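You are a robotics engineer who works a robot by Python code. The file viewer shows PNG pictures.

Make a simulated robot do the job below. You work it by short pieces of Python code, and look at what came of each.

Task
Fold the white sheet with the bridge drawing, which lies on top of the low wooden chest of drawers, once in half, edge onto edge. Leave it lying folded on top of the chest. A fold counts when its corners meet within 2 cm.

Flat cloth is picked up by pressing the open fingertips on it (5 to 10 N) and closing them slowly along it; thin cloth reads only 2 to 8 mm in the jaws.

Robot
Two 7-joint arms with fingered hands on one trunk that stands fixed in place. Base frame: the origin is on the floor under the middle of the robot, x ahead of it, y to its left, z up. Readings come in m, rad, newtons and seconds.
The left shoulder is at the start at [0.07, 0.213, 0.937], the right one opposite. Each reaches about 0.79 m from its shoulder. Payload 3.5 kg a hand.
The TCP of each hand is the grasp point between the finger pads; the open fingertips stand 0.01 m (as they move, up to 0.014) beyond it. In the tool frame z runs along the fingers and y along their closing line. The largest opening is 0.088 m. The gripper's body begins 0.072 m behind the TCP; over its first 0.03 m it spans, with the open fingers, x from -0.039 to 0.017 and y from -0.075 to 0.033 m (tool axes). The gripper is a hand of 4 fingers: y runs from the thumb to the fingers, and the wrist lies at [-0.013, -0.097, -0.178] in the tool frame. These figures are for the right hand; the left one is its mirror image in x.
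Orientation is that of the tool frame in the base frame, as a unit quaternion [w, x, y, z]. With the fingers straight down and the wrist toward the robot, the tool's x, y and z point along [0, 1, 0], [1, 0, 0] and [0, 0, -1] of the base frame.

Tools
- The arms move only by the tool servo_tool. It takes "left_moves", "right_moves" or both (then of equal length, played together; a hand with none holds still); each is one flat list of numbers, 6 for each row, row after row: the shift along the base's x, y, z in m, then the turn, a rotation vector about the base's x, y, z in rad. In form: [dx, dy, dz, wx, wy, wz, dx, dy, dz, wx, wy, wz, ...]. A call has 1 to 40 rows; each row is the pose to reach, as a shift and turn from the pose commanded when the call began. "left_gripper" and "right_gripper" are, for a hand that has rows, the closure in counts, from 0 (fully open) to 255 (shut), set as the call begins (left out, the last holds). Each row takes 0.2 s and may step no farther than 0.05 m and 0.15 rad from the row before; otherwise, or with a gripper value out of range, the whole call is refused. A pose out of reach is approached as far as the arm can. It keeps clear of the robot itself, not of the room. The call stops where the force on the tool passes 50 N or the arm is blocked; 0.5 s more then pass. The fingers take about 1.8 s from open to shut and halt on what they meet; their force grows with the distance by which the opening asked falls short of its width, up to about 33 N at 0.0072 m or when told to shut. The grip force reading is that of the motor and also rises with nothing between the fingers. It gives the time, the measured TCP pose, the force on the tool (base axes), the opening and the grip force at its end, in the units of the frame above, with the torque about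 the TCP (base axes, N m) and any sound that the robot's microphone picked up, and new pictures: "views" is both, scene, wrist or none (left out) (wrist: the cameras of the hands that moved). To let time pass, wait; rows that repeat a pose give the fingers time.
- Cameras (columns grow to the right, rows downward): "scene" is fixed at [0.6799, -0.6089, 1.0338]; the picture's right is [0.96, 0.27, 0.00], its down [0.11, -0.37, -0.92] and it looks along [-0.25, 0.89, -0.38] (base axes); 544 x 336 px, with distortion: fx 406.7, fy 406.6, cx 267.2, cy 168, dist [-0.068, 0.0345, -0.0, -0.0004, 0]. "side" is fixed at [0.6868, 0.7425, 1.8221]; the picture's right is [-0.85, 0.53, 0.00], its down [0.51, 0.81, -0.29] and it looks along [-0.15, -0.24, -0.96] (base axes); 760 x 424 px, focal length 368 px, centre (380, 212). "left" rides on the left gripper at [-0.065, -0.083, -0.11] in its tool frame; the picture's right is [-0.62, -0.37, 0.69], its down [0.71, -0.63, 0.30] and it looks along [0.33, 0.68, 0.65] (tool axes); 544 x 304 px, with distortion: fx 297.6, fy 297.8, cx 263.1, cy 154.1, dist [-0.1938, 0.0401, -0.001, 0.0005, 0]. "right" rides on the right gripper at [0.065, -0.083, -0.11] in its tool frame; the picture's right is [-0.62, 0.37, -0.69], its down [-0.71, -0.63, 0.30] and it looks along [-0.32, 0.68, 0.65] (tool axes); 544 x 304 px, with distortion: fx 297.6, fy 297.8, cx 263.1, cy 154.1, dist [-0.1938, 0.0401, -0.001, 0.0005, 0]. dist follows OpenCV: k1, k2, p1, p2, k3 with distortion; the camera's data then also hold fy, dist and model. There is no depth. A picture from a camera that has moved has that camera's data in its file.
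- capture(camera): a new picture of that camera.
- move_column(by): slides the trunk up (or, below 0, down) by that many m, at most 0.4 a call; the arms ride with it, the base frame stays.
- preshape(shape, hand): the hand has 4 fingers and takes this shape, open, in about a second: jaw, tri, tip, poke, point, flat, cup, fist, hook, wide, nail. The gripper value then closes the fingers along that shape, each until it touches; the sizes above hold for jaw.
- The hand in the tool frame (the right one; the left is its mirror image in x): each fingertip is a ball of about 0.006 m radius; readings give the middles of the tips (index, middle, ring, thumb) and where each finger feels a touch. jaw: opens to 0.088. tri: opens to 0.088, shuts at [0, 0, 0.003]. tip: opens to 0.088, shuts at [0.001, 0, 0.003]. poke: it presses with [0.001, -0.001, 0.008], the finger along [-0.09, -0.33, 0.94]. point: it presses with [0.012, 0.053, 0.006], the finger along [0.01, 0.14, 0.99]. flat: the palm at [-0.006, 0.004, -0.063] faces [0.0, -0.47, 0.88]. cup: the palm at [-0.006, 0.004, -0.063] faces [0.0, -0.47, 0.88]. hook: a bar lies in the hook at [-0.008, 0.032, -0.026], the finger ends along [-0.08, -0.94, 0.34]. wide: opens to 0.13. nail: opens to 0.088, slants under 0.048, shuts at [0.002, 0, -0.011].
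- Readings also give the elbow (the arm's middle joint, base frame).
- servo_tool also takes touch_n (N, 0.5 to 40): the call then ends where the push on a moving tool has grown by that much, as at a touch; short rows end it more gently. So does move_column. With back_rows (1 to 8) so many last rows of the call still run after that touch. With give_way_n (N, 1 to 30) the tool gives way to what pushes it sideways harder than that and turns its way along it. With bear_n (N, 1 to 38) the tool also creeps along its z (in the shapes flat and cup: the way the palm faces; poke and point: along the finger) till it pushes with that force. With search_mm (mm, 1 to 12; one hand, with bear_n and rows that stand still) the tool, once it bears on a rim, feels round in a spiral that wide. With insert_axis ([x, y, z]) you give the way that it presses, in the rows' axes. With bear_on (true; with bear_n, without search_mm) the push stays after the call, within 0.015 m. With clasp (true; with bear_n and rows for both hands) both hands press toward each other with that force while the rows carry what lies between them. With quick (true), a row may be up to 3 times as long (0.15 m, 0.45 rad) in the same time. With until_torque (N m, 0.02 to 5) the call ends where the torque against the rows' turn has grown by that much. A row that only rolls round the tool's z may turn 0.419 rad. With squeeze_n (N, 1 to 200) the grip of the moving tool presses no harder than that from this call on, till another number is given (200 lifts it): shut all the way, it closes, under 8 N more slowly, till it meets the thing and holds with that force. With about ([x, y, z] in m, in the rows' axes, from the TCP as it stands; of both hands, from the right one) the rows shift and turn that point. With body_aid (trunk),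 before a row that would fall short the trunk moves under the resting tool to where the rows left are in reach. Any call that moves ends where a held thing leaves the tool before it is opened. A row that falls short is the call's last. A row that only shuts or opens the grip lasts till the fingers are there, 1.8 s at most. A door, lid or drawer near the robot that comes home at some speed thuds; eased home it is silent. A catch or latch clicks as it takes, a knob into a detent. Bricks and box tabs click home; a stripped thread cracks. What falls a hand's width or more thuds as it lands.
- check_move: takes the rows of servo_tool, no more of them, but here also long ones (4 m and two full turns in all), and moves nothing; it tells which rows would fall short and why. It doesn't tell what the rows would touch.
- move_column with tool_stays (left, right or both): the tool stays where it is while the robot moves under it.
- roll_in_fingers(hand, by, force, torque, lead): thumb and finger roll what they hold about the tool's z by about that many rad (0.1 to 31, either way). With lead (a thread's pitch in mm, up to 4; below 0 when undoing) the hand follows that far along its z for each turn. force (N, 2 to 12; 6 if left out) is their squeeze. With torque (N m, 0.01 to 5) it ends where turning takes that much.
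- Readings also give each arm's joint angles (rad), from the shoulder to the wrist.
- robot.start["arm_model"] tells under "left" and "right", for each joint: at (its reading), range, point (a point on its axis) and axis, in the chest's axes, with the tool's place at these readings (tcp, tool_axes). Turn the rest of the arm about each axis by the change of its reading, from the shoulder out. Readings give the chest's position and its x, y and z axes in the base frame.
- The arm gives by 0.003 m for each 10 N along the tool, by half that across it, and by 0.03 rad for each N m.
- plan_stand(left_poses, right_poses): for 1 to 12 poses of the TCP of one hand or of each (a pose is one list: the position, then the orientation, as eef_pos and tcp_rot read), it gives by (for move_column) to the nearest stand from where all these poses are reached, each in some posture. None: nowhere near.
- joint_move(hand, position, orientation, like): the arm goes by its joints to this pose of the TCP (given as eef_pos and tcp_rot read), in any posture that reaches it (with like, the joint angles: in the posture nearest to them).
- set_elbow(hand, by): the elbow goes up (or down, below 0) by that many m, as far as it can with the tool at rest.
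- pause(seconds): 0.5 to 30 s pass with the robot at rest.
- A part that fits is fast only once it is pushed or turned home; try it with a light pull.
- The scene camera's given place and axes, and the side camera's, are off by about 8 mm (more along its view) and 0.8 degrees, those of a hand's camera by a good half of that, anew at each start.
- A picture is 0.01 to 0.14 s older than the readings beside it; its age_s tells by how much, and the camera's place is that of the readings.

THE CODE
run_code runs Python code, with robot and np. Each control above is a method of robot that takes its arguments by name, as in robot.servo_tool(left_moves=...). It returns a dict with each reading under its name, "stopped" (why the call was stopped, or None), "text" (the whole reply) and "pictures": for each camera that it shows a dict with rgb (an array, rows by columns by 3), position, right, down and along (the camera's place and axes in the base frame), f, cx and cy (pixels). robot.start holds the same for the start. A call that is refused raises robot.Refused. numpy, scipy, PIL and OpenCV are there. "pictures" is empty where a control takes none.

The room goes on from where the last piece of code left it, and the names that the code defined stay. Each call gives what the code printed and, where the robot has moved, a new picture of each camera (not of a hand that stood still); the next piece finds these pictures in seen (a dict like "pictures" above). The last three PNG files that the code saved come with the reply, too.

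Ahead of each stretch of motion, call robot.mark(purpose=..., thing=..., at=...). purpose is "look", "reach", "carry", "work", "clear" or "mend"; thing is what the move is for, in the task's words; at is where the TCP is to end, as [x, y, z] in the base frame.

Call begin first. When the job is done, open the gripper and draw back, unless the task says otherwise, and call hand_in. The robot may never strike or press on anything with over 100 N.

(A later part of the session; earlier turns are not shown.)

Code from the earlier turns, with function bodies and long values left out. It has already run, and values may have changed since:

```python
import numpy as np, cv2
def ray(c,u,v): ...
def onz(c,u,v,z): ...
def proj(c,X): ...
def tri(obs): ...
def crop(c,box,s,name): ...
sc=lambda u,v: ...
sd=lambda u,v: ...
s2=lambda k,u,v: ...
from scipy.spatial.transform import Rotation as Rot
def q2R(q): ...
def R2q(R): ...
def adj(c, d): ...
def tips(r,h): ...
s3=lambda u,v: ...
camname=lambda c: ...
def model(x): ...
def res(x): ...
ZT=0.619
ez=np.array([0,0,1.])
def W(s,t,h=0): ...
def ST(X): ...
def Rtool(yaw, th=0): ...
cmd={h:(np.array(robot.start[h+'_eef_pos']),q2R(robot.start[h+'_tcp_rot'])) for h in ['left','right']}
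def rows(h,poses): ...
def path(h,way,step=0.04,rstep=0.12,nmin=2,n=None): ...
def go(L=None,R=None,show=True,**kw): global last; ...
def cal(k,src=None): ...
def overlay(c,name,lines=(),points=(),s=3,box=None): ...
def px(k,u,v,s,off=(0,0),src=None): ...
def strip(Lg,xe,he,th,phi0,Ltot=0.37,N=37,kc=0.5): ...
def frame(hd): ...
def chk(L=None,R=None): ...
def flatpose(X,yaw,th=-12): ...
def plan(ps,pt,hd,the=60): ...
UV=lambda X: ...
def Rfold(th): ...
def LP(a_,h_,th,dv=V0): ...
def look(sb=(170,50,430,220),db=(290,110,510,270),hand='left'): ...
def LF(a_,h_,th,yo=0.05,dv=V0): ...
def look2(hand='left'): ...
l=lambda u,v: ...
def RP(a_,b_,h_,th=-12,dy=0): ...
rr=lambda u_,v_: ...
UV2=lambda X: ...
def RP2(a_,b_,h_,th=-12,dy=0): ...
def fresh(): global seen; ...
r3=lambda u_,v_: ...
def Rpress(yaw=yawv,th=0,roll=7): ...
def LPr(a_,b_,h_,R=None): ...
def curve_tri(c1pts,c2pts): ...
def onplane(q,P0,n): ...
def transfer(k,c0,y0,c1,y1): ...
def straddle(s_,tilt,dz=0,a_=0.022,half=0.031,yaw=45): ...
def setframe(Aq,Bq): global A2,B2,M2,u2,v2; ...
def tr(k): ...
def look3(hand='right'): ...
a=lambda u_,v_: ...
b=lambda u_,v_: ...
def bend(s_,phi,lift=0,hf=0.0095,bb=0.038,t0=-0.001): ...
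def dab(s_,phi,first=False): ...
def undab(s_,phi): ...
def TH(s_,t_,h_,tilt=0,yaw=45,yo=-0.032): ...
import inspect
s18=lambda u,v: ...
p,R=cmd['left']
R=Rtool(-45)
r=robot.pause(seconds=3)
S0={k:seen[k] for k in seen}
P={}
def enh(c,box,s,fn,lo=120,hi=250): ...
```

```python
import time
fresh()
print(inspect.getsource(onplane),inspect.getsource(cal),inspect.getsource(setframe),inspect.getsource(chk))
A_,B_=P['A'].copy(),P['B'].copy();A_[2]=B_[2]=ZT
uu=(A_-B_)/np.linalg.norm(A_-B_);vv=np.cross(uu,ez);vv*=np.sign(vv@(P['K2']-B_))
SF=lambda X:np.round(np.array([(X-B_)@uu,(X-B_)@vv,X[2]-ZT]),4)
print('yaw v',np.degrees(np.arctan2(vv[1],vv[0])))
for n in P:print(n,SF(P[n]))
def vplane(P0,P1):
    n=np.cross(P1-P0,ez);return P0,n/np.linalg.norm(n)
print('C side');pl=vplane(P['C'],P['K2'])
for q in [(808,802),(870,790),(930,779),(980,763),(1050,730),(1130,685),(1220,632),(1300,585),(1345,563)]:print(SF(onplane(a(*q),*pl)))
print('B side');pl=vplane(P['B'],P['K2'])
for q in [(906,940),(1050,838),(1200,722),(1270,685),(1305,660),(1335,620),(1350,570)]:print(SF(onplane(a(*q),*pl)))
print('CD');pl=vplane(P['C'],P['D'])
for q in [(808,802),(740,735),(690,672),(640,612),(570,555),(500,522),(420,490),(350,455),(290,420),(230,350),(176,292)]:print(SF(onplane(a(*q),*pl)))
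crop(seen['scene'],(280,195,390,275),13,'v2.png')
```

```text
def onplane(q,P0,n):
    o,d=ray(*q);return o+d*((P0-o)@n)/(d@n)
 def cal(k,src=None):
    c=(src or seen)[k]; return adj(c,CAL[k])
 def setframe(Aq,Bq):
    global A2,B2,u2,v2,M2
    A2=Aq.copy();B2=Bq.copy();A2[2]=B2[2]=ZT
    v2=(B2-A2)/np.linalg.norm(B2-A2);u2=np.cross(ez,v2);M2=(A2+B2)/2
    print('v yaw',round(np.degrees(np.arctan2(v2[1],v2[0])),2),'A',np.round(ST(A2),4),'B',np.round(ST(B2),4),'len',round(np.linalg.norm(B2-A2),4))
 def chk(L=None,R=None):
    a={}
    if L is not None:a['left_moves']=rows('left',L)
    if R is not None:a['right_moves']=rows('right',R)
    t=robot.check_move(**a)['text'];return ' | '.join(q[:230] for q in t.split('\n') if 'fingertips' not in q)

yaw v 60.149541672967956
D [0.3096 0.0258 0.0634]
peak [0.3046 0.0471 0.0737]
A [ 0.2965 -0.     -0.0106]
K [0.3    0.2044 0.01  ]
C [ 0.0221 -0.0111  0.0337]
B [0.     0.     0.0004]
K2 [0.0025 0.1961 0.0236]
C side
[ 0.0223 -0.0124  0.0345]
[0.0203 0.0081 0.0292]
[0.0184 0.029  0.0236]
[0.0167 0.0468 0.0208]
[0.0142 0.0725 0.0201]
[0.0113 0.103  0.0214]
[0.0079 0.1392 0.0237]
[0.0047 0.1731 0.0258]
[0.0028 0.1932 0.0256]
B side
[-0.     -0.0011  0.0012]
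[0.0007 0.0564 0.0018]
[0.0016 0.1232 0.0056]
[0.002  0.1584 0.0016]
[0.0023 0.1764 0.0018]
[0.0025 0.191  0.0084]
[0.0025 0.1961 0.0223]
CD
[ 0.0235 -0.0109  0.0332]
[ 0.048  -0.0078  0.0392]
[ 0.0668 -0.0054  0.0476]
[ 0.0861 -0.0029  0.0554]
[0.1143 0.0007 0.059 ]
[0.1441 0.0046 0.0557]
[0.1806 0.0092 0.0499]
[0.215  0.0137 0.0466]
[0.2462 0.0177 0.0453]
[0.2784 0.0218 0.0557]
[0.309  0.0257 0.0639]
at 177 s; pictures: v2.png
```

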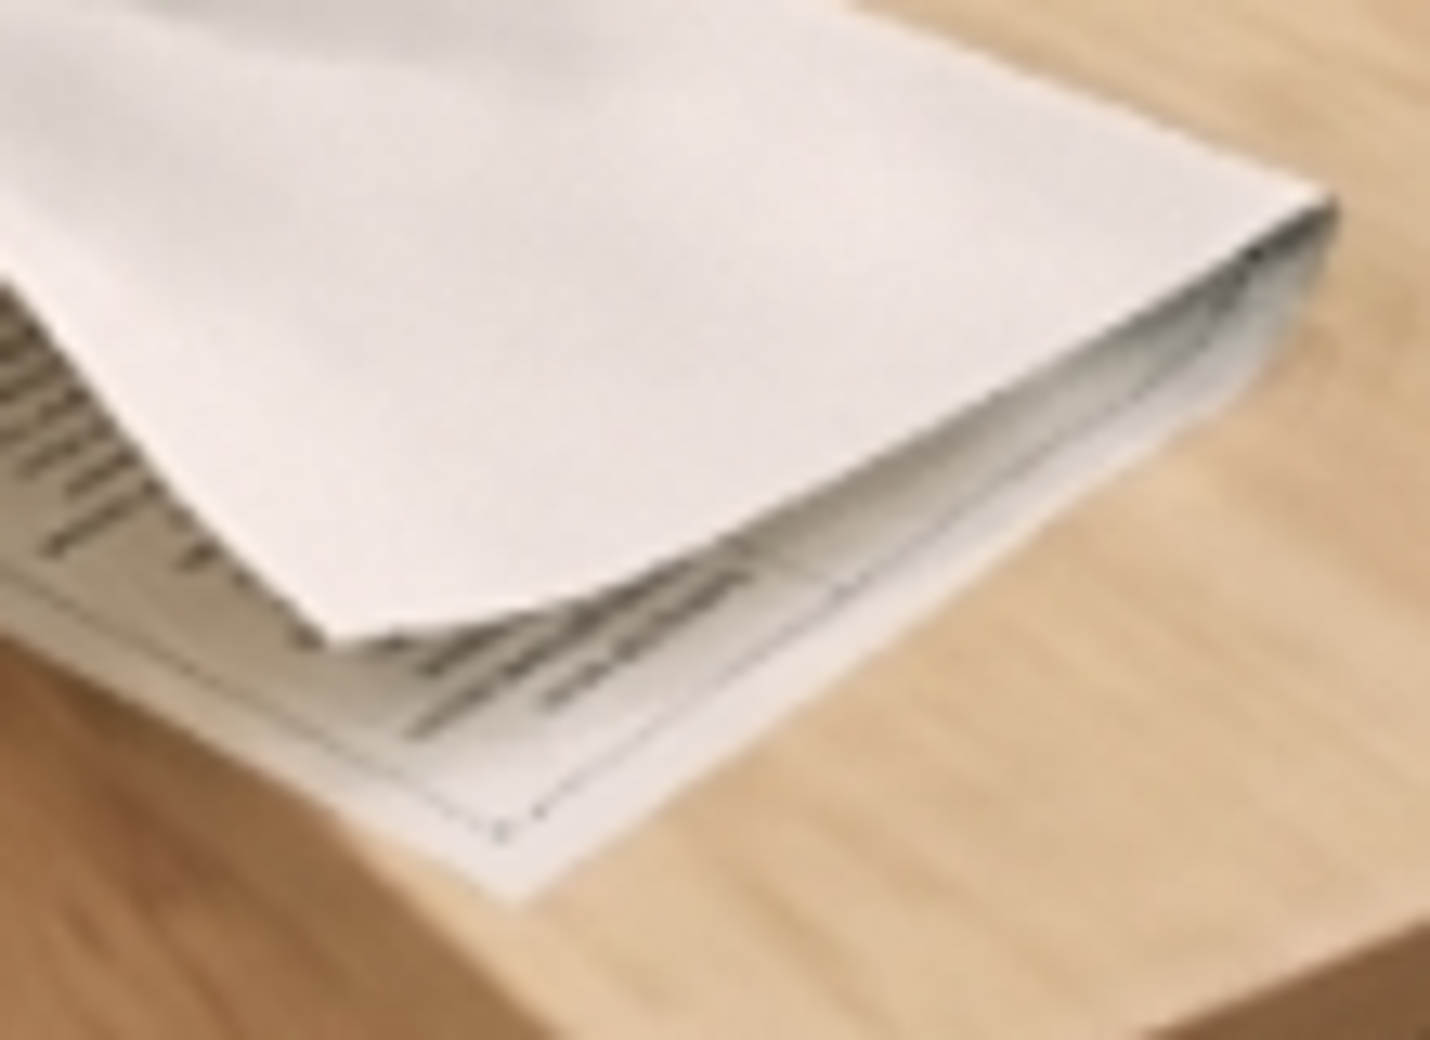

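```python
import scipy.sparse as sp, scipy.sparse.linalg as spl, scipy.linalg as sla, os
print(os.cpu_count())
class Shell:
    def __init__(s,pat='alt',ny=12,Lb=0.065,ty=1.0):
        nx=17;s.nx,s.ny=nx,ny;s.ty=ty
        s.id=np.arange(nx*ny).reshape(nx,ny);I=s.id
        s.X0=np.array([[j*0.297/(ny-1),i*0.42/16,0] for i in range(nx) for j in range(ny)])
        T=[]
        for i in range(nx-1):
            for j in range(ny-1):
                p,q,r_,t=I[i,j],I[i,j+1],I[i+1,j+1],I[i+1,j]
                f={'alt':(i+j)%2==0,'u1':True,'u2':False}[pat]
                T+=[(p,q,r_),(p,r_,t)] if f else [(p,q,t),(q,r_,t)]
        s.T=np.array(T);E={}
        for t in T:
            for k in range(3):E[(t[k],t[(k+1)%3])]=t[(k+2)%3]
        s.E=np.array(sorted({tuple(sorted(e)) for e in E}))
        s.H=np.array([(p,q,E[(p,q)],E[(q,p)]) for p,q in s.E if (p,q) in E and (q,p) in E])
        s.L=np.linalg.norm(s.X0[s.E[:,0]]-s.X0[s.E[:,1]],axis=1)
        ar=0.297/(ny-1)*0.42/16
        s.k=Lb**3*np.sum((s.X0[s.H[:,0]]-s.X0[s.H[:,1]])**2,1)/ar
        s.m=np.bincount(s.T.ravel())*ar/6
        s.t0=np.zeros(len(s.H));s.N=nx*ny
        s.hi=s.H[:,:2]//ny;s.hj=s.H[:,:2]%ny
        s.hu=s.X0[s.H[:,:2],0].mean(1);s.hl=s.hi.mean(1)
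        s.ks=150.;s.kc=20.;s.flip=False;s.table=lambda x:np.ones(len(x),bool)
        s.ti=(s.T//ny).mean(1)
    def row(s,i):return np.where((s.hi[:,0]==i)&(s.hi[:,1]==i))[0]
    def ang(s,x,g=False):
        a,b,c,d=(x[s.H[:,k]] for k in range(4));e=b-a;l=np.linalg.norm(e,axis=1)[:,None]
        n1=np.cross(e,c-a);n2=np.cross(d-a,e)
        th=np.arctan2(np.sum(np.cross(n2,n1)*e/l,1),np.sum(n1*n2,1))
        th=np.where(th<s.t0-np.pi,th+2*np.pi,th)
        if not g:return th
        g1=n1/np.sum(n1*n1,1)[:,None]*l;g2=n2/np.sum(n2*n2,1)[:,None]*l
        w1=np.sum((c-a)*e,1)[:,None]/l**2;w2=np.sum((d-a)*e,1)[:,None]/l**2
        G=np.stack([-(1-w1)*g1-(1-w2)*g2,-w1*g1-w2*g2,g1,g2],1)
        return th,s.mat(s.H,G)
    def mat(s,ix,G):
        n=len(ix);cols=(ix[:,:,None]*3+np.arange(3)).reshape(n,-1)
        return sp.csr_matrix((G.ravel(),cols.ravel(),np.arange(n+1)*cols.shape[1]),shape=(n,3*s.N))
    def cons(s,x):
        # one-sided linear constraints C x >= d
        ix=[];G=[];d=[]
        v=np.where(s.table(x)&(x[:,2]<0.012))[0]
        ix.append(np.c_[v,v,v,v]);g=np.zeros((len(v),4,3));g[:,0,2]=1;G.append(g);d.append(np.full(len(v),0.001))
        vi=np.arange(s.N)//s.ny
        for vs,ts,sg in((np.where(vi>=9)[0],s.T[s.ti<8],1),(np.where(vi<=7)[0],s.T[s.ti>8],-1)):
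            if s.flip:sg=-sg
            A,B,C=x[ts[:,0]],x[ts[:,1]],x[ts[:,2]];n=np.cross(B-A,C-A);n2=np.sum(n*n,1)
            nn=n/np.sqrt(n2)[:,None]
            D=x[vs][:,None]-A[None]
            wb=np.einsum('vtk,tk->vt',D,np.cross(C-A,n))/n2;wc=np.einsum('vtk,tk->vt',D,np.cross(n,B-A))/n2;wa=1-wb-wc
            dist=np.einsum('vtk,tk->vt',D,nn);out=np.maximum(0,-np.minimum(np.minimum(wa,wb),wc))
            sc=out*0.026*3+np.abs(dist);k=sc.argmin(1);r_=np.arange(len(vs));ok=(out[r_,k]<0.02)&(dist[r_,k]<0.012)
            r_=r_[ok];k=k[ok]
            ix.append(np.c_[vs[r_],ts[k]]);G.append(np.c_[np.ones(len(k)),-wa[r_,k],-wb[r_,k],-wc[r_,k]][:,:,None]*nn[k][:,None]);d.append(np.full(len(k),0.0015))
        ix=np.vstack(ix);return s.mat(ix,np.vstack(G)),np.concatenate(d)
    def solve(s,x,extra=None,it=60,ty=None,tol=2e-5,grav=1.):
        x=x.copy();lam=0.02
        ty=s.ty if ty is None else ty
        for n_ in range(it):
            C,d=s.cons(x)
            Xe=extra(x) if extra else []
            def en(y):
                e=s.ang(y)-s.t0;ae=np.abs(e);q=np.minimum(ae,ty)
                E=np.sum(s.k*(q*ae-q*q/2))+s.ks/2*np.sum((np.linalg.norm(y[s.E[:,0]]-y[s.E[:,1]],axis=1)-s.L)**2)+grav*s.m@y[:,2]
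                E+=s.kc/2*np.sum(np.minimum(C@y.ravel()-d,0)**2)
                for M,t,k,one in Xe:
                    r_=M@y.ravel()-t
                    E+=k/2*np.sum((np.minimum(r_,0) if one else r_)**2)
                return E
            th,J=s.ang(x,True);e=th-s.t0
            g=J.T@(s.k*np.clip(e,-ty,ty));Hs=J.T@sp.diags(s.k*np.minimum(1,ty/np.maximum(np.abs(e),1e-9)))@J
            dv=x[s.E[:,0]]-x[s.E[:,1]];l=np.linalg.norm(dv,axis=1);dn=dv/l[:,None]
            Je=s.mat(s.E,np.stack([dn,-dn],1));g+=s.ks*Je.T@(l-s.L);Hs=Hs+s.ks*Je.T@Je
            g[2::3]+=grav*s.m
            for M,t,k,one in [(C,d,s.kc,True)]+list(Xe):
                r_=M@x.ravel()-t;act=(r_<2e-5) if one else np.ones(len(r_),bool)
                Ma=M[np.where(act)[0]];g+=k*Ma.T@(np.minimum(r_[act],0) if one else r_[act]);Hs=Hs+k*Ma.T@Ma
            E0=en(x);ok=False
            for tr in range(8):
                lu=spl.splu((Hs+lam*sp.identity(3*s.N)).tocsc());dx=-lu.solve(g).reshape(-1,3)
                mx=np.abs(dx).max()
                if mx>0.006:dx*=0.006/mx
                y=x+dx
                r2=np.linalg.norm(y[s.E[:,0]]-y[s.E[:,1]],axis=1)-l-Je@dx.ravel()
                y=y-lu.solve(s.ks*Je.T@r2).reshape(-1,3)
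                if en(y)<E0:ok=True;lam=max(lam/3,1e-3);break
                lam*=5
            if not ok:break
            x=y
            if mx<tol and lam<0.1:break
        s.nit=n_;return x
    def yield_(s,x):
        th=s.ang(x);s.t0=np.clip(s.t0,th-s.ty,th+s.ty)
    def pin(s,vs,X,ax=(0,1,2),k=5.):
        ix=[];G=[];t=[]
        for v,p in zip(vs,X):
            for q in ax:ix.append([v]);G.append([np.eye(3)[q]]);t.append(p[q])
        return (s.mat(np.array(ix),np.array(G)),np.array(t),k,False)
    def prof(s,angs):
        d=np.cumsum(np.radians(angs));p=np.r_[[[0,0.001]],np.cumsum(np.c_[np.cos(d),np.sin(d)]*0.42/16,0)+[0,0.001]]
        return np.array([[s.X0[j,0],p[i,0],p[i,1]] for i in range(17) for j in range(s.ny)])
    def gaps(s,x):
        I=s.id;c=x[I[16,0]]-x[I[0,0]];d=x[I[16,-1]]-x[I[0,-1]]
        return 'C-B %s %.1f  D-A %s %.1f'%(np.round(c*1e3,1),np.linalg.norm(c)*1e3,np.round(d*1e3,1),np.linalg.norm(d)*1e3)
m=Shell();x=m.prof([0]*7+[20,130,15,15,15,5,0,-5,-5]);m.t0[m.row(8)]=np.pi-1
print(np.round(np.degrees(m.ang(x)[m.row(8)][:2])))
t=time.time();x=m.solve(x,it=150);print(time.time()-t,m.nit,m.gaps(x));print(np.round(x[m.id[:,0],1:]*1e3).T)
```

```text
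2
[130. 130.]
0.15849971771240234 5 C-B [0.1 0.7 1.5] 1.6  D-A [0.1 0.8 1.5] 1.7
[[  2.  28.  55.  81. 107. 133. 160. 186. 211. 186. 160. 134. 108.  81.
   55.  29.   3.]
 [  1.   1.   1.   1.   1.   1.   1.   2.   7.  12.  12.   7.   4.   2.
    2.   2.   2.]]
at 177 s; pictures: none, as the robot has not moved
```

```python
th,J=m.ang(x,True);dx=np.random.randn(*x.shape)*1e-7
print(np.abs(m.ang(x+dx)-th-J@dx.ravel()).max(),np.abs(J@dx.ravel()).max())
for Lb in (0.065,0.09,0.12):
    m=Shell(Lb=Lb);x=m.prof([0]*7+[20,110,15,15,15,5,0,-5,-5]);m.t0[m.row(8)]=np.pi-1
    x=m.solve(x,it=150);print(Lb,m.nit,m.gaps(x));print(np.round(x[m.id[:,0],2]*1e3).T)
```

```text
2.6439391046526386e-10 3.245275140441273e-05
0.065 17 C-B [0.1 0.7 1.5] 1.6  D-A [0.1 0.8 1.5] 1.7
[ 1.  1.  1.  1.  1.  1.  1.  2.  7. 12. 12.  7.  4.  2.  2.  2.  2.]
0.09 18 C-B [0.  1.3 1.5] 2.0  D-A [0.  1.4 1.5] 2.0
[ 1.  1.  1.  1.  1.  1.  1.  2.  9. 16. 18. 15. 11.  7.  4.  3.  2.]
0.12 18 C-B [0.  2.6 1.5] 3.0  D-A [-0.   2.7  1.5] 3.1
[ 1.  1.  1.  1.  1.  1.  1.  5. 12. 21. 26. 25. 22. 18. 13.  7.  2.]
at 177 s; pictures: none, as the robot has not moved
```

```python
Q=np.array([uu,vv,ez]);
def SR(q):
    o,d=ray(*q);return Q@(o-B_),Q@d
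aa=lambda u,v:px('scene',u,v,7,(190,130),S0);bb=lambda u,v:px('side',u,v,9,(260,90),S0);rr=lambda u,v:px('right',u,v,3,(0,0),S0)
curves={'CD':[aa(*q) for q in [(740,735),(690,672),(640,612),(570,555),(500,522),(420,490),(350,455),(290,420),(230,350)]]+[rr(*q) for q in [(570,540),(620,598),(660,642),(700,685),(750,728),(920,818),(1010,855),(1060,908)]]+[bb(*q) for q in [(350,207),(450,203),(600,208),(720,209)]],
 'Cs':[aa(*q) for q in [(870,790),(930,779),(980,763),(1050,730),(1130,685),(1220,632),(1300,585)]]+[bb(*q) for q in [(238,300),(222,450),(205,570)]],
 'Bs':[aa(*q) for q in [(1050,838),(1200,728),(1270,685),(1305,660),(1335,620)]]+[bb(*q) for q in [(208,400),(203,520)]],
 'cr':[aa(*q) for q in [(1250,523),(1100,460),(950,405),(850,368),(780,364),(720,362),(660,328)]]+[rr(*q) for q in [(720,220),(790,265),(870,310),(920,352)]]+[bb(*q) for q in [(320,700),(450,702),(600,703),(720,705),(780,712),(870,711)]],
 'Ds':[aa(*q) for q in [(238,248),(350,310),(450,297),(540,286)]]+[rr(*q) for q in [(570,445),(612,402),(575,400),(585,360),(600,320),(630,240)]]+[bb(*q) for q in [(948,600),(950,490)]],
 'As':[rr(*q) for q in [(435,600),(470,520),(515,430),(560,340),(620,210)]]+[aa(*q) for q in [(230,497),(310,447)]],
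 'AB':[aa(*q) for q in [(240,603),(350,650),(480,712),(650,800),(800,885)]]+[rr(*q) for q in [(500,735),(620,785),(850,880)]]}
curves={k:[SR(q) for q in v] for k,v in curves.items()}
pts={(16,-1):[rr(526,492),aa(176,292)],(15,-1):[rr(612,402),aa(238,248)],(0,-1):[rr(393,688),aa(148,550)],(16,0):[aa(808,802),bb(247,208)],(0,0):[aa(906,940),bb(213,278)],(8,0):[aa(1350,566),bb(190,695)],(8,-1):[rr(662,152),bb(955,708)]}
pts={k:[SR(q) for q in v] for k,v in pts.items()}
def data(m,curves,pts,k):
    I=m.id;ln={'CD':I[16],'Cs':I[8:,0],'Bs':I[:9,0],'cr':I[8],'Ds':I[8:,-1],'As':I[:9,-1],'AB':I[0]}
    def f(x):
        ix=[];G=[];t=[]
        for n,rs in curves.items():
            v=ln[n];p=x[v[:-1]];e=x[v[1:]]-p
            for o,d in rs:
                pp=(p-o)-np.outer((p-o)@d,d);ep=e-np.outer(e@d,d)
                w=np.clip(-np.sum(pp*ep,1)/np.sum(ep*ep,1),0,1);rv=pp+w[:,None]*ep;i=np.argmin(np.sum(rv*rv,1))
                nn=np.cross(d,e[i]) if 0<w[i]<1 else rv[i];nn=nn/np.linalg.norm(nn)
                ix.append([v[i],v[i+1]]);G.append([(1-w[i])*nn,w[i]*nn]);t.append(nn@o)
        for (i,j),rs in pts.items():
            for o,d in rs:
                for nn in sla.null_space(d[None]).T:ix.append([I[i,j]]*2);G.append([nn,0*nn]);t.append(nn@o)
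        return [(m.mat(np.array(ix),np.array(G)),np.array(t),k,False)]
    return f
t_hat=Q@(W(0,1,0)-W(0,0,0));t_off=ST(B_)[1]
def fit(pat,Lb,n=40):
    m=Shell(pat,Lb=Lb);m.table=lambda x:x@t_hat+t_off>-0.008
    m.t0[m.row(8)]=np.pi-1;r7=m.row(7);m.t0[r7]=np.interp(m.hu[r7],[0,.3],[1,.3]);m.t0[m.row(14)]=0.5
    pr=m.t0.copy()
    x=m.prof([0]*7+[40,125,5,5,0,0,0,5,5]);x=m.solve(x,it=30)
    for k in (0.02,0.1,0.5): xd=x=m.solve(x,data(m,curves,pts,k),it=25,ty=0.4)
    free=(m.hl>=6.9)&~((m.hi[:,0]==8)&(m.hi[:,1]==8))
    f=data(m,curves,pts,0.5)
    for it in range(n):
        xf=m.solve(xd,it=15);xd=m.solve(xd,f,it=8)
        d=m.ang(xd)-m.ang(xf);m.t0[free]+=0.9*d[free]
        e=m.t0-pr;m.t0=np.clip(pr+np.sign(e)*np.maximum(np.abs(e)-0.002,0),-1.2,2.3)
    xf=m.solve(xd,it=60);M,t,_,_=f(xd)[0];M2,t2,_,_=f(xf)[0]
    print(pat,Lb,'rms data',np.round(np.std(M@xd.ravel()-t)*1e3,2),'free',np.round(np.std(M2@xf.ravel()-t2)*1e3,2),'L1',np.round(np.abs(m.t0-pr).sum(),1),m.gaps(xf))
    return m,xf
t=time.time();m,xf=fit('alt',0.08);print(time.time()-t)
np.set_printoptions(linewidth=200,suppress=True)
print(np.round(xf[m.id[7:],2]*1e3).astype(int))
print(np.array([np.round(np.degrees(m.t0[m.row(i)])) for i in range(7,16)]).astype(int))
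```

```text
alt 0.08 rms data 1.89 free 2.19 L1 46.8 C-B [ 20.5 -13.2  30.8] 39.3  D-A [12.3 28.2 65.7] 72.5
16.118649005889893
[[ 1  1  2  2  2  2  4  5  6  6  4  1]
 [26 25 24 23 22 20 17 15 10  6  5  4]
 [25 19 18 19 19 19 17 18 17 20 18 17]
 [26 18 12 13 13 13 12 13 15 19 25 27]
 [25 17 10  7  7  7  6  6  9 13 22 29]
 [14  9  4  2  1  1  2  5  8 12 16 20]
 [19 10  9 10 13 12 13 20 24 28 32 35]
 [23 17 18 25 28 26 22 31 40 46 53 57]
 [28 22 30 38 41 37 34 34 42 50 58 67]
 [32 33 43 51 54 51 48 46 45 49 55 61]]
[[ 67  56  53  43  39   9   5 -16 -19 -23 -27]
 [123 123 123 123 123 123 123 123 123 123 123]
 [ -9  -7  -7  -4  -4  -3  -3   2   2   0   0]
 [ -5  -5 -10 -11  -9  -9  -6  -6   0   0   3]
 [ 20  -1  -1 -13 -13 -14 -14 -19 -19   0   0]
 [-31 -31 -50 -50 -56 -56 -48 -48 -48 -48 -66]
 [ -2 -19 -19 -20 -19   0   0  -6  -6 -18 -19]
 [  1   2   5   5  11  12  29  29  44  44  44]
 [ -2  -3  -4   0   0  -4  -4   0   0  23  23]]
at 177 s; pictures: none, as the robot has not moved
```

```python
def fit(pat,Lb,n=30,ny=12,kd=0.5):
    m=Shell(pat,ny=ny,Lb=Lb);m.table=lambda x:x@t_hat+t_off>-0.008
    m.t0[m.row(8)]=np.pi-1;r7=m.row(7);m.t0[r7]=np.interp(m.hu[r7],[0,.3],[1,.3]);m.t0[m.row(14)]=-0.4
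    pr=m.t0.copy()
    x=m.prof([0]*7+[40,125,5,5,0,0,0,-5,-5]);x=m.solve(x,it=30,grav=0.3)
    for k in (0.01,0.03,0.1,kd): xd=x=m.solve(x,data(m,curves,pts,k),it=40,ty=0.6,grav=0.)
    free=(m.hl>=6.1)&~((m.hi[:,0]==8)&(m.hi[:,1]==8))
    m.t0[free]=m.ang(xd)[free]
    f=data(m,curves,pts,kd)
    for it in range(n):
        xf=m.solve(xd,it=15);xd=m.solve(xd,f,it=8)
        d=m.ang(xd)-m.ang(xf);m.t0[free]+=0.9*d[free]
        e=m.t0-pr;m.t0=np.clip(pr+np.sign(e)*np.maximum(np.abs(e)-0.002,0),-1.2,2.3)
    xf=m.solve(xd,it=60);M,t,_,_=f(xd)[0];M2,t2,_,_=f(xf)[0]
    print(pat,ny,Lb,'rms data',np.round(np.std(M@xd.ravel()-t)*1e3,2),'free',np.round(np.std(M2@xf.ravel()-t2)*1e3,2),'L1',np.round(np.abs(m.t0-pr).sum(),1),m.gaps(xf))
    return m,xf
F={}
for pat in ('alt','u1','u2'):
    F[pat]=m,xf=fit(pat,0.09)
    print(np.round(xf[m.id[7:],2]*1e3).astype(int))
    print(np.array([np.round(np.degrees(m.t0[m.row(i)])) for i in range(7,16)]).astype(int))
```

```text
alt 12 0.09 rms data 2.56 free 2.84 L1 30.7 C-B [17.6 -4.7 31.8] 36.6  D-A [10.8 22.7 66.4] 71.0
[[ 1  1  1  1  2  2  4  4  3  2  1  1]
 [27 26 24 23 21 19 16 14 10  6  3  1]
 [25 21 20 19 20 22 21 22 21 20 18 18]
 [23 18 15 15 17 20 23 24 27 27 29 27]
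 [22 15 12 11 13 17 20 23 25 28 29 31]
 [19 11  8  8 10 13 17 20 23 26 29 35]
 [14  6  5  5  8 11 15 18 23 27 34 42]
 [ 2  1  3  7  9 13 16 20 25 33 42 51]
 [22 18 22 26 29 30 32 34 39 48 58 70]
 [33 32 40 45 49 49 49 49 51 56 63 63]]
[[ 93  66  65  40  40  10  10   0   0  -1  -1]
 [123 123 123 123 123 123 123 123 123 123 123]
 [  0  -2  -2   0   0   0   0   0   0   0   0]
 [  0   0   0   0   0   0   3   3   9   9   4]
 [  0   0   0   0   0   0   0   0   0   0   0]
 [  0   0  -1  -1  -3  -3  -3  -3  -5  -5  -5]
 [ 11  -5  -5 -10 -10  -8  -8  -6  -6  -4  -4]
 [-63 -63 -50 -50 -42 -42 -33 -33 -24 -24 -23]
 [ 26   1   1  -4  -4  -3  -3   4   4  37  37]]
u1 12 0.09 rms data 2.57 free 2.91 L1 38.8 C-B [17.2 -4.4 31. ] 35.7  D-A [10.4 21.4 69.5] 73.5
[[ 1  1  1  1  2  3  5  5  3  2  1  0]
 [27 26 24 23 21 19 17 13  9  5  3  1]
 [25 20 18 17 18 19 20 20 19 18 17 16]
 [23 17 14 13 14 16 19 21 23 25 27 28]
 [22 14 10 10 11 13 16 18 21 24 29 32]
 [19 11  7  7  8 11 13 16 18 22 28 34]
 [15  7  4  4  7  9 13 16 20 25 32 40]
 [ 2  1  2  5  8 11 14 18 24 32 41 50]
 [22 17 21 25 27 28 30 32 37 47 58 69]
 [32 31 38 45 48 48 48 48 50 55 62 65]]
[[ 86  71  58  45  28  10  -2  -9  -8  -2   4]
 [123 123 123 123 123 123 123 123 123 123 123]
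 [  1  -5  -7  -8  -6  -3  -2  -4  -4  -4  -6]
 [  1   0   0  -2  -1   0   0   0   0   1   2]
 [  0   0  -1  -2  -3  -3  -4  -5  -5  -4  -4]
 [  0  -2  -5  -5  -5  -6  -8 -11 -13 -14 -14]
 [  1 -10 -14 -12 -10  -9  -9 -10 -12 -13 -12]
 [-69 -69 -66 -55 -45 -38 -34 -30 -28 -26 -26]
 [ 17  -1  -7  -8  -6  -4  -2   1  13  34  61]]
u2 12 0.09 rms data 2.61 free 2.96 L1 37.7 C-B [17.4 -4.6 31.5] 36.3  D-A [11.3 23.1 64.2] 69.2
[[ 1  1  1  1  1  2  3  3  3  2  2  1]
 [27 26 24 23 21 19 17 14 10  6  3  1]
 [25 23 21 21 21 23 24 24 22 21 20 19]
 [24 20 18 18 19 22 25 27 28 28 28 27]
 [22 17 14 14 16 19 22 25 27 28 28 30]
 [19 13  9  9 12 15 18 22 24 26 28 34]
 [14  7  5  6  8 11 15 19 22 27 33 41]
 [ 2  1  3  6  9 12 16 20 25 31 41 51]
 [22 18 21 25 28 30 32 35 38 47 58 69]
 [33 32 39 45 48 49 48 49 50 56 62 62]]
[[ 89  77  63  49  39  25  14   8   2  -5  -9]
 [123 123 123 123 123 123 123 123 123 123 123]
 [ -5  -2   0   0   3   6   7  10  11  11  11]
 [ -3   0   0   0   3   6   9  14  15  14  12]
 [ -1   0   0   0   0   0   3   5   6   5   6]
 [  0   1   0  -2  -3  -2  -1   0   0   0   0]
 [ 11   0  -8 -12 -14 -13 -11  -7  -3   0  -1]
 [-69 -55 -51 -51 -50 -47 -40 -32 -23 -21 -19]
 [ 12   6   1  -1  -6  -5  -1   0  12  28  46]]
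at 177 s; pictures: none, as the robot has not moved
```

```python
m,xf=F['alt'];f=data(m,curves,pts,.5);M,t,_,_=f(xf)[0];res=(M@xf.ravel()-t)*1e3;i=0
for n,rs in curves.items():print(n,np.round(res[i:i+len(rs)],1));i+=len(rs)
for n,rs in pts.items():print(n,np.round(res[i:i+4],1));i+=4
print(np.round(xf[m.id[:,0]]*1e3).T)
```

```text
CD [ 0.6  0.4  2.1  2.7  2.3  1.6  1.4  0.4  1.7  2.   0.4  0.3  0.3  1.   0.6  1.7  1.6 -5.4 -7.3 -2.2  1.2]
Cs [ 3.1  8.2  6.9  1.8  0.4  0.6  0.9 -2.2 -2.2  0. ]
Bs [-0.7 -1.6 -0.1 -0.9  1.4  1.2  1.5]
cr [ 1.1  2.1  2.3  4.1 -0.1 -4.4  1.1 -4.2 -1.9  3.1  3.1  5.9  2.6 -0.9 -2.3 -0.5 -1.7]
Ds [ 4.2 -2.5 -1.6 -0.6  1.9 -2.8  3.1 -2.2 -3.8 -2.4 -4.6 -5.6]
As [-0.7 -1.3 -0.8 -0.3 -1.7  2.9 -0.5]
AB [-5.4 -2.3 -0.7 -0.1 -0.9 -0.4  0.5  0. ]
(16, -1) [-3.8 -0.  -3.  -1.6]
(15, -1) [-3.1 -1.1  0.4 -4.2]
(0, -1) [ 1.   1.4 -0.6  6.5]
(16, 0) [ 7.8 -2.   6.3  0.7]
(0, 0) [ 0.3  0.3 -1.3 -0.1]
(8, 0) [-2.2  0.6 -7.   4.3]
(8, -1) [-0.6 -2.9  2.9 -1.5]
[[  0.   0.   0.   1.   1.   1.   1.   1.   1.   4.   7.  10.  13.  16.  16.  17.  18.]
 [ -0.  26.  52.  78. 105. 131. 157. 183. 189. 163. 137. 111.  85.  59.  36.  19.  -5.]
 [  1.   1.   1.   1.   2.   2.   3.   1.  27.  25.  23.  22.  19.  14.   2.  22.  33.]]
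at 177 s; pictures: none, as the robot has not moved
```

```python
def fit(pat,Lb,n=30,ny=12,kd=8):
    m=Shell(pat,ny=ny,Lb=Lb);m.table=lambda x:x@t_hat+t_off>-0.008;m.ks=600.;m.kc=60.
    m.t0[m.row(8)]=np.pi-1;r7=m.row(7);m.t0[r7]=np.interp(m.hu[r7],[0,.3],[1,.3]);m.t0[m.row(14)]=-0.3
    pr=m.t0.copy()
    x=m.prof([0]*7+[40,125,5,5,0,0,0,-5,-5]);x=m.solve(x,it=30,grav=0.0)
    for k in (0.1,1,3,kd): xd=x=m.solve(x,data(m,curves,pts,k),it=40,ty=0.6,grav=0.3)
    free=(m.hl>=6.1)&~((m.hi[:,0]==8)&(m.hi[:,1]==8))
    m.t0[free]=m.ang(xd)[free]
    f=data(m,curves,pts,kd)
    for it in range(n):
        xf=m.solve(xd,it=15);xd=m.solve(xd,f,it=8)
        d=m.ang(xd)-m.ang(xf);m.t0[free]+=0.9*d[free]
        e=m.t0-pr;m.t0=np.clip(pr+np.sign(e)*np.maximum(np.abs(e)-0.004,0),-1.2,2.3)
    xf=m.solve(xd,it=60);M,t,_,_=f(xd)[0];M2,t2,_,_=f(xf)[0]
    print(pat,ny,Lb,'rms data',np.round(np.std(M@xd.ravel()-t)*1e3,2),'free',np.round(np.std(M2@xf.ravel()-t2)*1e3,2),'L1',np.round(np.abs(m.t0-pr).sum(),1),m.gaps(xf))
    return m,xf
F={}
for pat in ('alt','u1','u2'):
    F[pat]=m,xf=fit(pat,0.09,n=25)
    print(np.round(xf[m.id[7:],2]*1e3).astype(int))
    print(np.array([np.round(np.degrees(m.t0[m.row(i)])) for i in range(7,16)]).astype(int))
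```

```text
alt 12 0.09 rms data 1.2 free 6.8 L1 42.4 C-B [ 18.3 -13.   13.9] 26.4  D-A [10.5 21.8 55.3] 60.4
[[ 1  1  3  4  6  7 14 15  8  3  1  2]
 [25 24 24 23 22 21 20 17 11  4  3  4]
 [25 18 17 17 20 24 24 24 20 13 17 24]
 [21 14 13 14 17 21 24 26 28 23 28 23]
 [19 11 10 11 13 16 19 23 25 29 25 24]
 [13  8  7  7  8 11 13 16 16 18 19 32]
 [12  7  4  4  5  7  9 11 13 16 23 32]
 [ 9  4  2  4  5  7  9 11 17 25 32 39]
 [14  7 15 20 21 19 20 20 30 40 49 57]
 [15 17 27 33 37 36 34 34 33 37 43 48]]
[[ 81  53  51  15  15 -10 -10   6   6  21  19]
 [123 123 123 123 123 123 123 123 123 123 123]
 [ -2 -14 -14  -8  -8  -3  -3 -14 -14 -12 -12]
 [ -6  -7  -4  -4  -1  -1   0   0   3   3 -11]
 [  7  -1  -1  -2  -2   0   0   7   8   0   0]
 [ -5  -5  -3  -3  -7  -7 -13 -13 -24 -25  11]
 [  0  -3  -3  -9  -9 -12 -12 -20 -20 -14 -14]
 [-17 -17 -45 -45 -34 -34 -22 -22 -17 -17 -36]
 [  4   0   0   0   0  -8  -8  20  20  60  60]]
u1 12 0.09 rms data 1.07 free 7.09 L1 51.3 C-B [ 19.3 -12.3  13. ] 26.3  D-A [11.  21.4 55.1] 60.1
[[ 1  2  3  4  6  8 13 15  8  2  1  1]
 [25 24 24 23 22 21 20 17 11  4  2  6]
 [24 17 17 17 18 22 24 23 17 11 10 22]
 [20 14 13 13 14 17 21 25 26 21 21 22]
 [18 11  9  9  9 11 14 17 23 28 29 26]
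 [12  7  6  6  6  7  7  9 13 18 24 31]
 [12  5  4  4  5  6  7  8 14 18 23 32]
 [ 8  2  2  4  5  7  9 13 25 32 34 37]
 [13  8 14 20 20 19 18 19 31 42 51 58]
 [14 15 27 32 36 34 33 32 32 36 43 47]]
[[ 68  55  44  19  -5 -20 -25 -11   9  25  31]
 [123 123 123 123 123 123 123 123 123 123 123]
 [ -2 -15 -15 -13  -8  -2  -7 -27 -30 -21   4]
 [ -4  -4  -6  -4   0   0   0  -3  -6  -5   2]
 [  0   0  -4  -5  -4  -5  -6  -5   1  10  -3]
 [-13  -3  -4  -4  -7 -15 -25 -36 -38 -28 -22]
 [  0  -3  -9  -6  -4  -6 -16 -32 -37 -32 -13]
 [-28 -43 -52 -45 -34 -25 -17 -11  -5 -14 -37]
 [ -5 -18   0   0  -5 -10 -11   3  25  46  77]]
u2 12 0.09 rms data 1.27 free 7.24 L1 47.4 C-B [ 18.2 -13.7  13.3] 26.3  D-A [10.9 21.5 49.1] 54.7
[[ 1  1  2  3  5  8 10 14 14  6  3  2]
 [25 24 24 23 22 22 20 18 12  5  4  3]
 [24 19 18 19 22 25 26 25 17 16 22 24]
 [21 16 14 16 20 24 27 29 28 29 27 22]
 [18 13 11 12 16 20 24 28 28 25 20 23]
 [13  9  7  9 12 15 18 22 21 18 19 30]
 [11  7  4  5  7  9 12 15 15 16 22 31]
 [ 8  4  2  3  5  7  9 11 15 22 30 38]
 [14  8 15 19 21 21 20 21 25 36 46 55]
 [14 17 27 33 37 35 34 33 34 37 43 46]]
[[ 77  59  48  33   9 -10 -18  -9  -6 -13 -20]
 [123 123 123 123 123 123 123 123 123 123 123]
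 [-16 -19 -16  -7   0   0  -5 -16 -16  -6  15]
 [-14 -12  -8  -4   0   0   6  22  21   7  -1]
 [  0  -6  -7  -6  -2   0   8  16   8   0   2]
 [-14  -8  -6  -9  -8  -5   0   0   0   0   3]
 [  0  -5  -6 -13 -18 -18 -14 -10  -4  -6 -22]
 [-24 -18 -41 -50 -54 -48 -39 -26 -17 -16 -17]
 [  2   7   6   2  -7 -11  -8   0  18  45  62]]
at 177 s; pictures: none, as the robot has not moved
```

```python
import copy
def fit(pat,Lb,n=30,ny=12,kd=8,sh=0.002):
    m=Shell(pat,ny=ny,Lb=Lb);m.table=lambda x:x@t_hat+t_off>-0.008;m.ks=600.;m.kc=60.
    m.t0[m.row(8)]=np.pi-1;r7=m.row(7);m.t0[r7]=np.interp(m.hu[r7],[0,.3],[1,.3]);m.t0[m.row(14)]=-0.3
    pr=m.t0.copy();kd=kd*(Lb/0.09)**3
    x=m.prof([0]*7+[40,125,5,5,0,0,0,-5,-5]);x=m.solve(x,it=30,grav=0.0)
    for k in (0.02,.15,.4,1): xd=x=m.solve(x,data(m,curves,pts,k*kd),it=30,ty=0.6,grav=0.1)
    free=~((m.hi[:,0]==8)&(m.hi[:,1]==8))&(m.hl>=6.1)
    m.t0[free]=m.ang(xd)[free]
    f=data(m,curves,pts,kd*0.3)
    for it in range(n):
        xf=m.solve(xd,it=12);xd=m.solve(xd,f,it=6)
        d=m.ang(xd)-m.ang(xf);m.t0[free]+=1.6*d[free]
        e=m.t0-pr;m.t0=np.clip(pr+np.sign(e)*np.maximum(np.abs(e)-sh*(1-it/n),0),-1.2,2.3)
    xf=m.solve(xd,it=60);M,t,_,_=f(xd)[0];M2,t2,_,_=f(xf)[0]
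    print(pat,ny,Lb,'rms data',np.round(np.std(M@xd.ravel()-t)*1e3,2),'free',np.round(np.std(M2@xf.ravel()-t2)*1e3,2),'L1',np.round(np.abs(m.t0-pr).sum(),1),m.gaps(xf))
    return m,xf
def flipped(m,xf):
    m=copy.copy(m);m.t0=m.t0.copy();m.table=lambda x:np.ones(len(x),bool)
    x=xf*[1,-1,-1];x[:,1]+=0.2
    # level the damaged layer, then let it settle
    c=x[m.id[9:].ravel()];w=np.linalg.lstsq(np.c_[c[:,:2],np.ones(len(c))],c[:,2],rcond=None)[0]
    Rr=Rot.align_vectors([[0,0,1]],[[-w[0],-w[1],1]])[0];x=Rr.apply(x);x[:,2]-=x[:,2].min()-0.001
    for g in (0.2,0.5,1,1):x=m.solve(x,it=40,grav=g)
    return m,x
F={}
for Lb in (0.07,0.1,0.13):
    F['alt',Lb]=m,xf=fit('alt',Lb,n=40)
    print(' row7',np.round(np.degrees(m.t0[m.row(7)])),'row14',np.round(np.degrees(m.t0[m.row(14)])))
    m2,x2=flipped(m,xf);print(' flipped',m2.gaps(x2),'max h',np.round(x2[:,2].max(),3))
    m2.t0[(m2.hl>6.1)&(m2.hl<7.9)]*=0.2;x3=m2.solve(x2,it=80);print(' +reset ',m2.gaps(x3),'max h',np.round(x3[:,2].max(),3))
```

```text
alt 12 0.07 rms data 2.01 free 2.14 L1 61.6 C-B [22.7 -9.3 30. ] 38.8  D-A [ 9.1 24.4 70.3] 75.0
 row7 [106.  69.  69.  39.  39. -18. -18. -36. -36. -15. -15.] row14 [-40. -40. -64. -64. -52. -52. -24. -24. -15. -15. -35.]
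 flipped C-B [ 20.4  11.5 -14.6] 27.6  D-A [ 13.7 -18.1   1.9] 22.7 max h 0.04
 +reset  C-B [  9.3   2.2 -13. ] 16.2  D-A [ 2.9 -9.2  2.6] 10.0 max h 0.022
alt 12 0.1 rms data 1.24 free 5.95 L1 59.2 C-B [ 18.1 -12.8  15.6] 27.1  D-A [ 9.8 22.1 58.5] 63.3
 row7 [ 68.  43.  40.   2.   2. -35. -35. -24. -24. -19. -19.] row14 [-17. -17. -39. -39. -31. -31. -22. -21. -15. -15. -44.]
 flipped C-B [ 36.4 362.7  11.4] 364.7  D-A [ 32.7 367.5   1.2] 368.9 max h 0.061
 +reset  C-B [ 36.9 367.7  11. ] 369.7  D-A [ 31.8 360.1   0.2] 361.5 max h 0.059
alt 12 0.13 rms data 1.1 free 1.27 L1 47.0 C-B [ 19.8 -12.4  32.8] 40.3  D-A [12.3 26.6 69. ] 74.9
 row7 [ 68.  44.  43.  12.  12.  -9.  -9.  -9.  -9. -15. -15.] row14 [-16. -15. -26. -26. -28. -28. -27. -27. -23. -23. -40.]
 flipped C-B [ 19.8  16.6 -30.8] 40.2  D-A [ 17.  -14.2 -51.6] 56.1 max h 0.069
 +reset  C-B [ 11.1  11.  -17.4] 23.4  D-A [  7.5 -11.2  -5.4] 14.5 max h 0.035
at 177 s; pictures: none, as the robot has not moved
```

```python
def at(m,i,u):
    # linear interpolation weights of a point (row i, lateral u) on the mesh
    j=u/0.297*(m.ny-1);i0=min(int(i),15);j0=min(int(j),m.ny-2);fi=i-i0;fj=j-j0
    return [m.id[i0,j0],m.id[i0,j0+1],m.id[i0+1,j0],m.id[i0+1,j0+1]],np.array([(1-fi)*(1-fj),(1-fi)*fj,fi*(1-fj),fi*fj])
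def press(m,pl,k=30.):
    # pl: (row, u, normal, d): normal . point >= d
    ix=[];G=[];t=[]
    for i,u,n,d in pl:
        v,w=at(m,i,u);ix.append(v);G.append(w[:,None]*np.array(n,float)[None]);t.append(d)
    return (m.mat(np.array(ix),np.array(G)),np.array(t),k,True)
tp=[SF(W(.197,.139,0)),SF(W(.197,.166,0)),SF(W(.297,.142,0))];print(tp)
obs={'D':W(.3469,-.0486,.0219),'A':W(.3433,-.0662,-.0116),'K':W(.3913,.1289,.0304),'C':W(.0697,.0049,.0232),'K2':W(.113,.2071,.0142)}
print({k:(SF(v)*1e3).tolist() for k,v in obs.items()})
F['alt',0.085]=fit('alt',0.085,n=40)
for key,(m,xf) in F.items():
    x=xf
    for h in (0.015,0.008,0.003):
        x=m.solve(x,lambda x:[press(m,[(8+(0.209-p[1])/0.02625,p[0],(0,0,-1),-h) for p in tp])],it=25)
    I=m.id;print(key,{k:np.round((x[v]-x[0]*[1,1,0])*1e3).tolist() for k,v in dict(D=I[16,-1],A=I[0,-1],K=I[8,-1],C=I[16,0],K2=I[8,0]).items()})
import matplotlib
print('mpl ok')
```

```text
[array([0.1007, 0.1612, 0.    ]), array([0.0936, 0.1873, 0.    ]), array([0.1964, 0.1902, 0.    ])]
{'D': [294.4, 19.3, 21.9], 'A': [295.5, 1.4, -11.6], 'K': [290.9, 202.2, 30.4], 'C': [12.8, -1.5, 23.2], 'K2': [1.8, 205.0, 14.200000000000001]}
alt 12 0.085 rms data 1.51 free 3.36 L1 55.7 C-B [ 20.4 -11.6  24. ] 33.6  D-A [ 9.2 23.8 63.6] 68.5
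('alt', 0.07) {'D': [299.0, 25.0, 40.0], 'A': [297.0, 7.0, -7.0], 'K': [292.0, 216.0, 4.0], 'C': [14.0, 3.0, 37.0], 'K2': [-4.0, 204.0, 19.0]}
('alt', 0.1) {'D': [301.0, 25.0, 46.0], 'A': [297.0, 4.0, -5.0], 'K': [294.0, 214.0, 7.0], 'C': [11.0, -5.0, 21.0], 'K2': [-2.0, 203.0, 20.0]}
('alt', 0.13) {'D': [303.0, 24.0, 43.0], 'A': [297.0, 3.0, -3.0], 'K': [295.0, 213.0, 8.0], 'C': [14.0, -7.0, 20.0], 'K2': [-1.0, 201.0, 22.0]}
('alt', 0.085) {'D': [301.0, 25.0, 43.0], 'A': [297.0, 5.0, -6.0], 'K': [293.0, 214.0, 7.0], 'C': [14.0, -3.0, 30.0], 'K2': [-2.0, 203.0, 20.0]}
Traceback (most recent call last):
  File "code97", line 20, in <module>
    import matplotlib
ModuleNotFoundError: No module named 'matplotlib'
at 177 s; pictures: none, as the robot has not moved
```

```python
def cp(m):
    m=copy.copy(m);m.t0=m.t0.copy();return m
def settle(m,x,gs=(1,1,1)):
    for g in gs:x=m.solve(x,it=40,grav=g)
    return x
def stripdab(m,x,us,hold,phi=65):
    m=cp(m);vi=np.arange(m.N)//m.ny
    m.table=lambda x:(vi>=2)&(vi<=14)
    H=[(13.6,u,(0,0,-1),-0.003) for u in hold]+[(12.6,hold[0],(0,0,-1),-0.003)]
    for h in (0.02,0.01,0.003):x=m.solve(x,lambda x:[press(m,[(i,u,n,-h) for i,u,n,_ in H])],it=12)
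    for f in np.radians(np.linspace(0,phi,7)):
        # cell 14-15 turned down by f at the pusher
        ix=[];G=[]
        for u in us:
            v,w=at(m,15,u);v2,w2=at(m,14,u);n=np.array([0,np.sin(f),-np.cos(f)])
            ix.append(v+v2);G.append(np.r_[w[:,None]*n,-w2[:,None]*n])
        c=(m.mat(np.array(ix),np.array(G)),np.zeros(len(us)),30.,True)
        x=m.solve(x,lambda x:[press(m,H),c],it=12);m.yield_(x)
    return m,x
def creasedab(m,x,us,hold,phi=60):
    m=cp(m)
    H=[(6.5,u,(0,0,-1),-0.003) for u in hold]
    for h in (0.02,0.01,0.003):x=m.solve(x,lambda x:[press(m,[(i,u,n,-h) for i,u,n,_ in H])],it=12)
    sg=np.sign(x[m.id[8,0],1]-x[m.id[0,0],1])
    for f in np.radians(np.linspace(0,phi,7)):
        ix=[];G=[]
        for u in us:
            v,w=at(m,8,u);v2,w2=at(m,7,u);n=np.array([0,-sg*np.sin(f),np.cos(f)])
            ix.append(v+v2);G.append(np.r_[w[:,None]*n,-w2[:,None]*n])
        c=(m.mat(np.array(ix),np.array(G)),np.zeros(len(us)),30.,True)
        x=m.solve(x,lambda x:[press(m,H),c],it=12);m.yield_(x)
    return m,x
dg=lambda m,i:np.round(np.degrees(m.t0[m.row(i)])).astype(int)
for key in [('alt',0.07),('alt',0.085),('alt',0.13)]:
    m,xf=F[key];print(key,'r14',dg(m,14),'r7',dg(m,7))
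    m1,x1=stripdab(m,xf,[0.045,0.07],[0.012,0.112]);print(' r14',dg(m1,14),'r2',dg(m1,2))
    m1.table=lambda x:np.ones(len(x),bool);x1=settle(m1,xf);print(' unflipped',m1.gaps(x1))
    m2,x2=flipped(m1,x1);print(' flipped',m2.gaps(x2))
    m3,x3=creasedab(m2,x2,[0.02,0.045],[0.012,0.112]);x3=settle(m3,x3);print(' r7',dg(m3,7),'r9',dg(m3,9),m3.gaps(x3),x3[:,2].max().round(3))
```

```text
('alt', 0.07) r14 [-40 -40 -64 -64 -52 -52 -24 -24 -15 -15 -35] r7 [106  69  69  39  39 -18 -18 -36 -36 -15 -15]
 r14 [-40 -40 -61 -61 -52 -52 -24 -24 -15 -15 -35] r2 [0 0 0 0 0 0 0 0 0 0 0]
 unflipped C-B [22.4 -9.3 29.5] 38.1  D-A [ 9.3 24.5 60.3] 65.7
 flipped C-B [ 20.3  11.4 -14.7] 27.5  D-A [ 13.8 -18.2   1.8] 23.0
 r7 [ 64  52  52  39  39 -18 -18 -36 -36 -15 -15] r9 [  4  -3  -2  -5  -5  -8  -8 -21 -21 -23 -24] C-B [  4.8 -18.5 -14.1] 23.7  D-A [-18.2  -7.7   1.4] 19.8 0.037
('alt', 0.085) r14 [-23 -24 -52 -52 -41 -41 -24 -24 -14 -14 -39] r7 [ 84  56  56  23  23 -28 -28 -10 -10  12  12]
 r14 [-23 -24 -52 -52 -41 -41 -24 -24 -14 -14 -39] r2 [0 0 0 0 0 0 0 0 0 0 0]
 unflipped C-B [ 20.4 -11.6  24. ] 33.6  D-A [ 9.2 23.9 55.5] 61.2
 flipped C-B [ 17.2  12.6 -12.3] 24.7  D-A [ 12.9 -16.2 -18.8] 28.0
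 r7 [ 71  56  56  23  23 -28 -28 -10 -10  12  12] r9 [ -4 -16 -16 -17 -17 -22 -22 -35 -35 -17 -17] C-B [  6.1 -17.1  -7.9] 19.8  D-A [-18.6  -5.6 -15. ] 24.6 0.037
('alt', 0.13) r14 [-16 -15 -26 -26 -28 -28 -27 -27 -23 -23 -40] r7 [ 68  44  43  12  12  -9  -9  -9  -9 -15 -15]
 r14 [-16 -15 -26 -26 -28 -28 -27 -27 -23 -23 -40] r2 [0 0 0 0 0 0 0 0 0 0 0]
 unflipped C-B [ 19.9 -12.3  32.6] 40.1  D-A [12.2 26.9 61.9] 68.6
 flipped C-B [ 19.8  16.6 -30.8] 40.2  D-A [ 17.  -14.2 -51.6] 56.1
 r7 [ 68  44  43  12  12  -9  -9  -9  -9 -15 -15] r9 [  1  -9  -9  -2  -2  -1  -1 -11 -11  -6  -6] C-B [  7.  -24.8 -30.7] 40.1  D-A [-19.9  -9.7 -51.5] 56.1 0.068
at 177 s; pictures: none, as the robot has not moved
```

```python
def gaps(s,x):
    I=s.id;u=x[I[0,-1]]-x[I[0,0]];u[2]=0;u/=np.linalg.norm(u);v=np.cross([0,0,1],u);v*=np.sign(v@(x[I[7,0]]-x[I[0,0]]));Qq=np.array([u,v,[0,0,1]])
    c=Qq@(x[I[16,0]]-x[I[0,0]]);d=Qq@(x[I[16,-1]]-x[I[0,-1]])
    return 'C-B %s %.1f  D-A %s %.1f'%(np.round(c*1e3,1),np.linalg.norm(c)*1e3,np.round(d*1e3,1),np.linalg.norm(d)*1e3)
Shell.gaps=gaps
def benddab(m,x,r0,r1,rh,us,hold,phi,up,pinrow):
    H=[(rh,u,(0,0,-1),-0.003) for u in hold]
    pv=[m.id[pinrow,0],m.id[pinrow,-1]];pn=m.pin(pv,x[pv],ax=(1,),k=30.);pn2=m.pin(pv[:1],x[pv[:1]],ax=(0,),k=30.)
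    for h in (0.02,0.01,0.003):x=m.solve(x,lambda x:[pn,pn2,press(m,[(i,u,n,-h) for i,u,n,_ in H])],it=12)
    sg=np.sign(np.mean(x[m.id[r1],1]-x[m.id[r0],1]))
    for f in np.radians(np.linspace(0,phi,7)):
        ix=[];G=[]
        for u in us:
            v,w=at(m,r1,u);v2,w2=at(m,r0,u);n=np.array([0,-sg*np.sin(f),up*np.cos(f)])
            ix.append(v+v2);G.append(np.r_[w[:,None]*n,-w2[:,None]*n])
        c=(m.mat(np.array(ix),np.array(G)),np.zeros(len(us)),30.,True)
        x=m.solve(x,lambda x:[pn,pn2,press(m,H),c],it=15);m.yield_(x)
    return m,x
def stripdab(m,x,us,hold,phi=65):
    m=cp(m);vi=np.arange(m.N)//m.ny;m.table=lambda x:(vi>=2)&(vi<=14)
    return benddab(m,x,14,15,13.6,us,hold,phi,-1,5)
def creasedab(m,x,us,hold,phi=60):
    return benddab(cp(m),x,7,8,6.5,us,hold,phi,1,11)
for key in [('alt',0.07),('alt',0.085),('alt',0.13)]:
    m,xf=F[key];print(key,'r14',dg(m,14),'r7',dg(m,7))
    m1,x1=stripdab(m,xf,[0.045,0.07],[0.012,0.112]);print(' r14',dg(m1,14),'r2',dg(m1,2),np.round(np.degrees(m1.ang(x1)[m1.row(14)])))
    m1.table=lambda x:np.ones(len(x),bool);x1=settle(m1,xf);print(' unflipped',m1.gaps(x1))
    m2,x2=flipped(m1,x1);print(' flipped',m2.gaps(x2))
    m3,x3=creasedab(m2,x2,[0.02,0.045],[0.012,0.112]);x3=settle(m3,x3);print(' r7',dg(m3,7),'r9',dg(m3,9),m3.gaps(x3),x3[:,2].max().round(3))
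```

```text
('alt', 0.07) r14 [-40 -40 -64 -64 -52 -52 -24 -24 -15 -15 -35] r7 [106  69  69  39  39 -18 -18 -36 -36 -15 -15]
 r14 [-18 -18 -35 -35 -52 -52 -24 -24 -15 -15 -35] r2 [0 0 0 0 0 0 0 0 0 0 0] [ 39.  39.  22.  22.  -6.  -6.  -0.  -0.  -8.  -8. -18.]
 unflipped C-B [ 23.  -12.4  24. ] 35.5  D-A [11.2 22.5 50.2] 56.1
 flipped C-B [ 20.5 -12.6 -12.8] 27.3  D-A [14.4 19.   1.8] 23.9
 r7 [ 19  17  17  39  39 -18 -18 -36 -36 -15 -15] r9 [  4  -3  -2  -5  -5  -8  -8 -21 -21 -23 -24] C-B [ 14.3  -6.1 -12.4] 19.9  D-A [ 8.9 15.   0.9] 17.4 0.035
('alt', 0.085) r14 [-23 -24 -52 -52 -41 -41 -24 -24 -14 -14 -39] r7 [ 84  56  56  23  23 -28 -28 -10 -10  12  12]
 r14 [-23 -24 -42 -42 -41 -41 -24 -24 -14 -14 -39] r2 [0 0 0 0 0 0 0 0 0 0 0] [ 32.  32.  15.  15.  -8.  -8.  -9.  -9.  -4.  -4. -22.]
 unflipped C-B [ 20.3 -12.   22.7] 32.7  D-A [ 9.4 23.5 53.5] 59.2
 flipped C-B [ 16.9 -12.6 -11.5] 24.1  D-A [ 12.7  16.8 -16.8] 27.0
 r7 [ 25  30  30  23  23 -28 -28 -10 -10  12  12] r9 [ -4 -16 -16 -17 -17 -22 -22 -35 -35 -17 -17] C-B [ 13.2  -9.2 -12.4] 20.3  D-A [ 8.7 15.2 -9.5] 19.9 0.033
('alt', 0.13) r14 [-16 -15 -26 -26 -28 -28 -27 -27 -23 -23 -40] r7 [ 68  44  43  12  12  -9  -9  -9  -9 -15 -15]
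 r14 [-16 -15 -26 -26 -28 -28 -27 -27 -23 -23 -40] r2 [0 0 0 0 0 0 0 0 0 0 0] [  6.   6.  -1.  -1. -13. -13. -19. -19. -19. -19. -29.]
 unflipped C-B [ 20.  -12.2  32.6] 40.1  D-A [11.9 27.  61.9] 68.6
 flipped C-B [ 19.6 -16.8 -30.8] 40.2  D-A [ 17.1  14.  -51.6] 56.1
 r7 [ 64  44  43  12  12  -9  -9  -9  -9 -15 -15] r9 [  1  -9  -9  -2  -2  -1  -1 -11 -11  -6  -6] C-B [ 19.5 -16.8 -32.2] 41.2  D-A [ 16.9  13.8 -52. ] 56.4 0.069
at 177 s; pictures: none, as the robot has not moved
```

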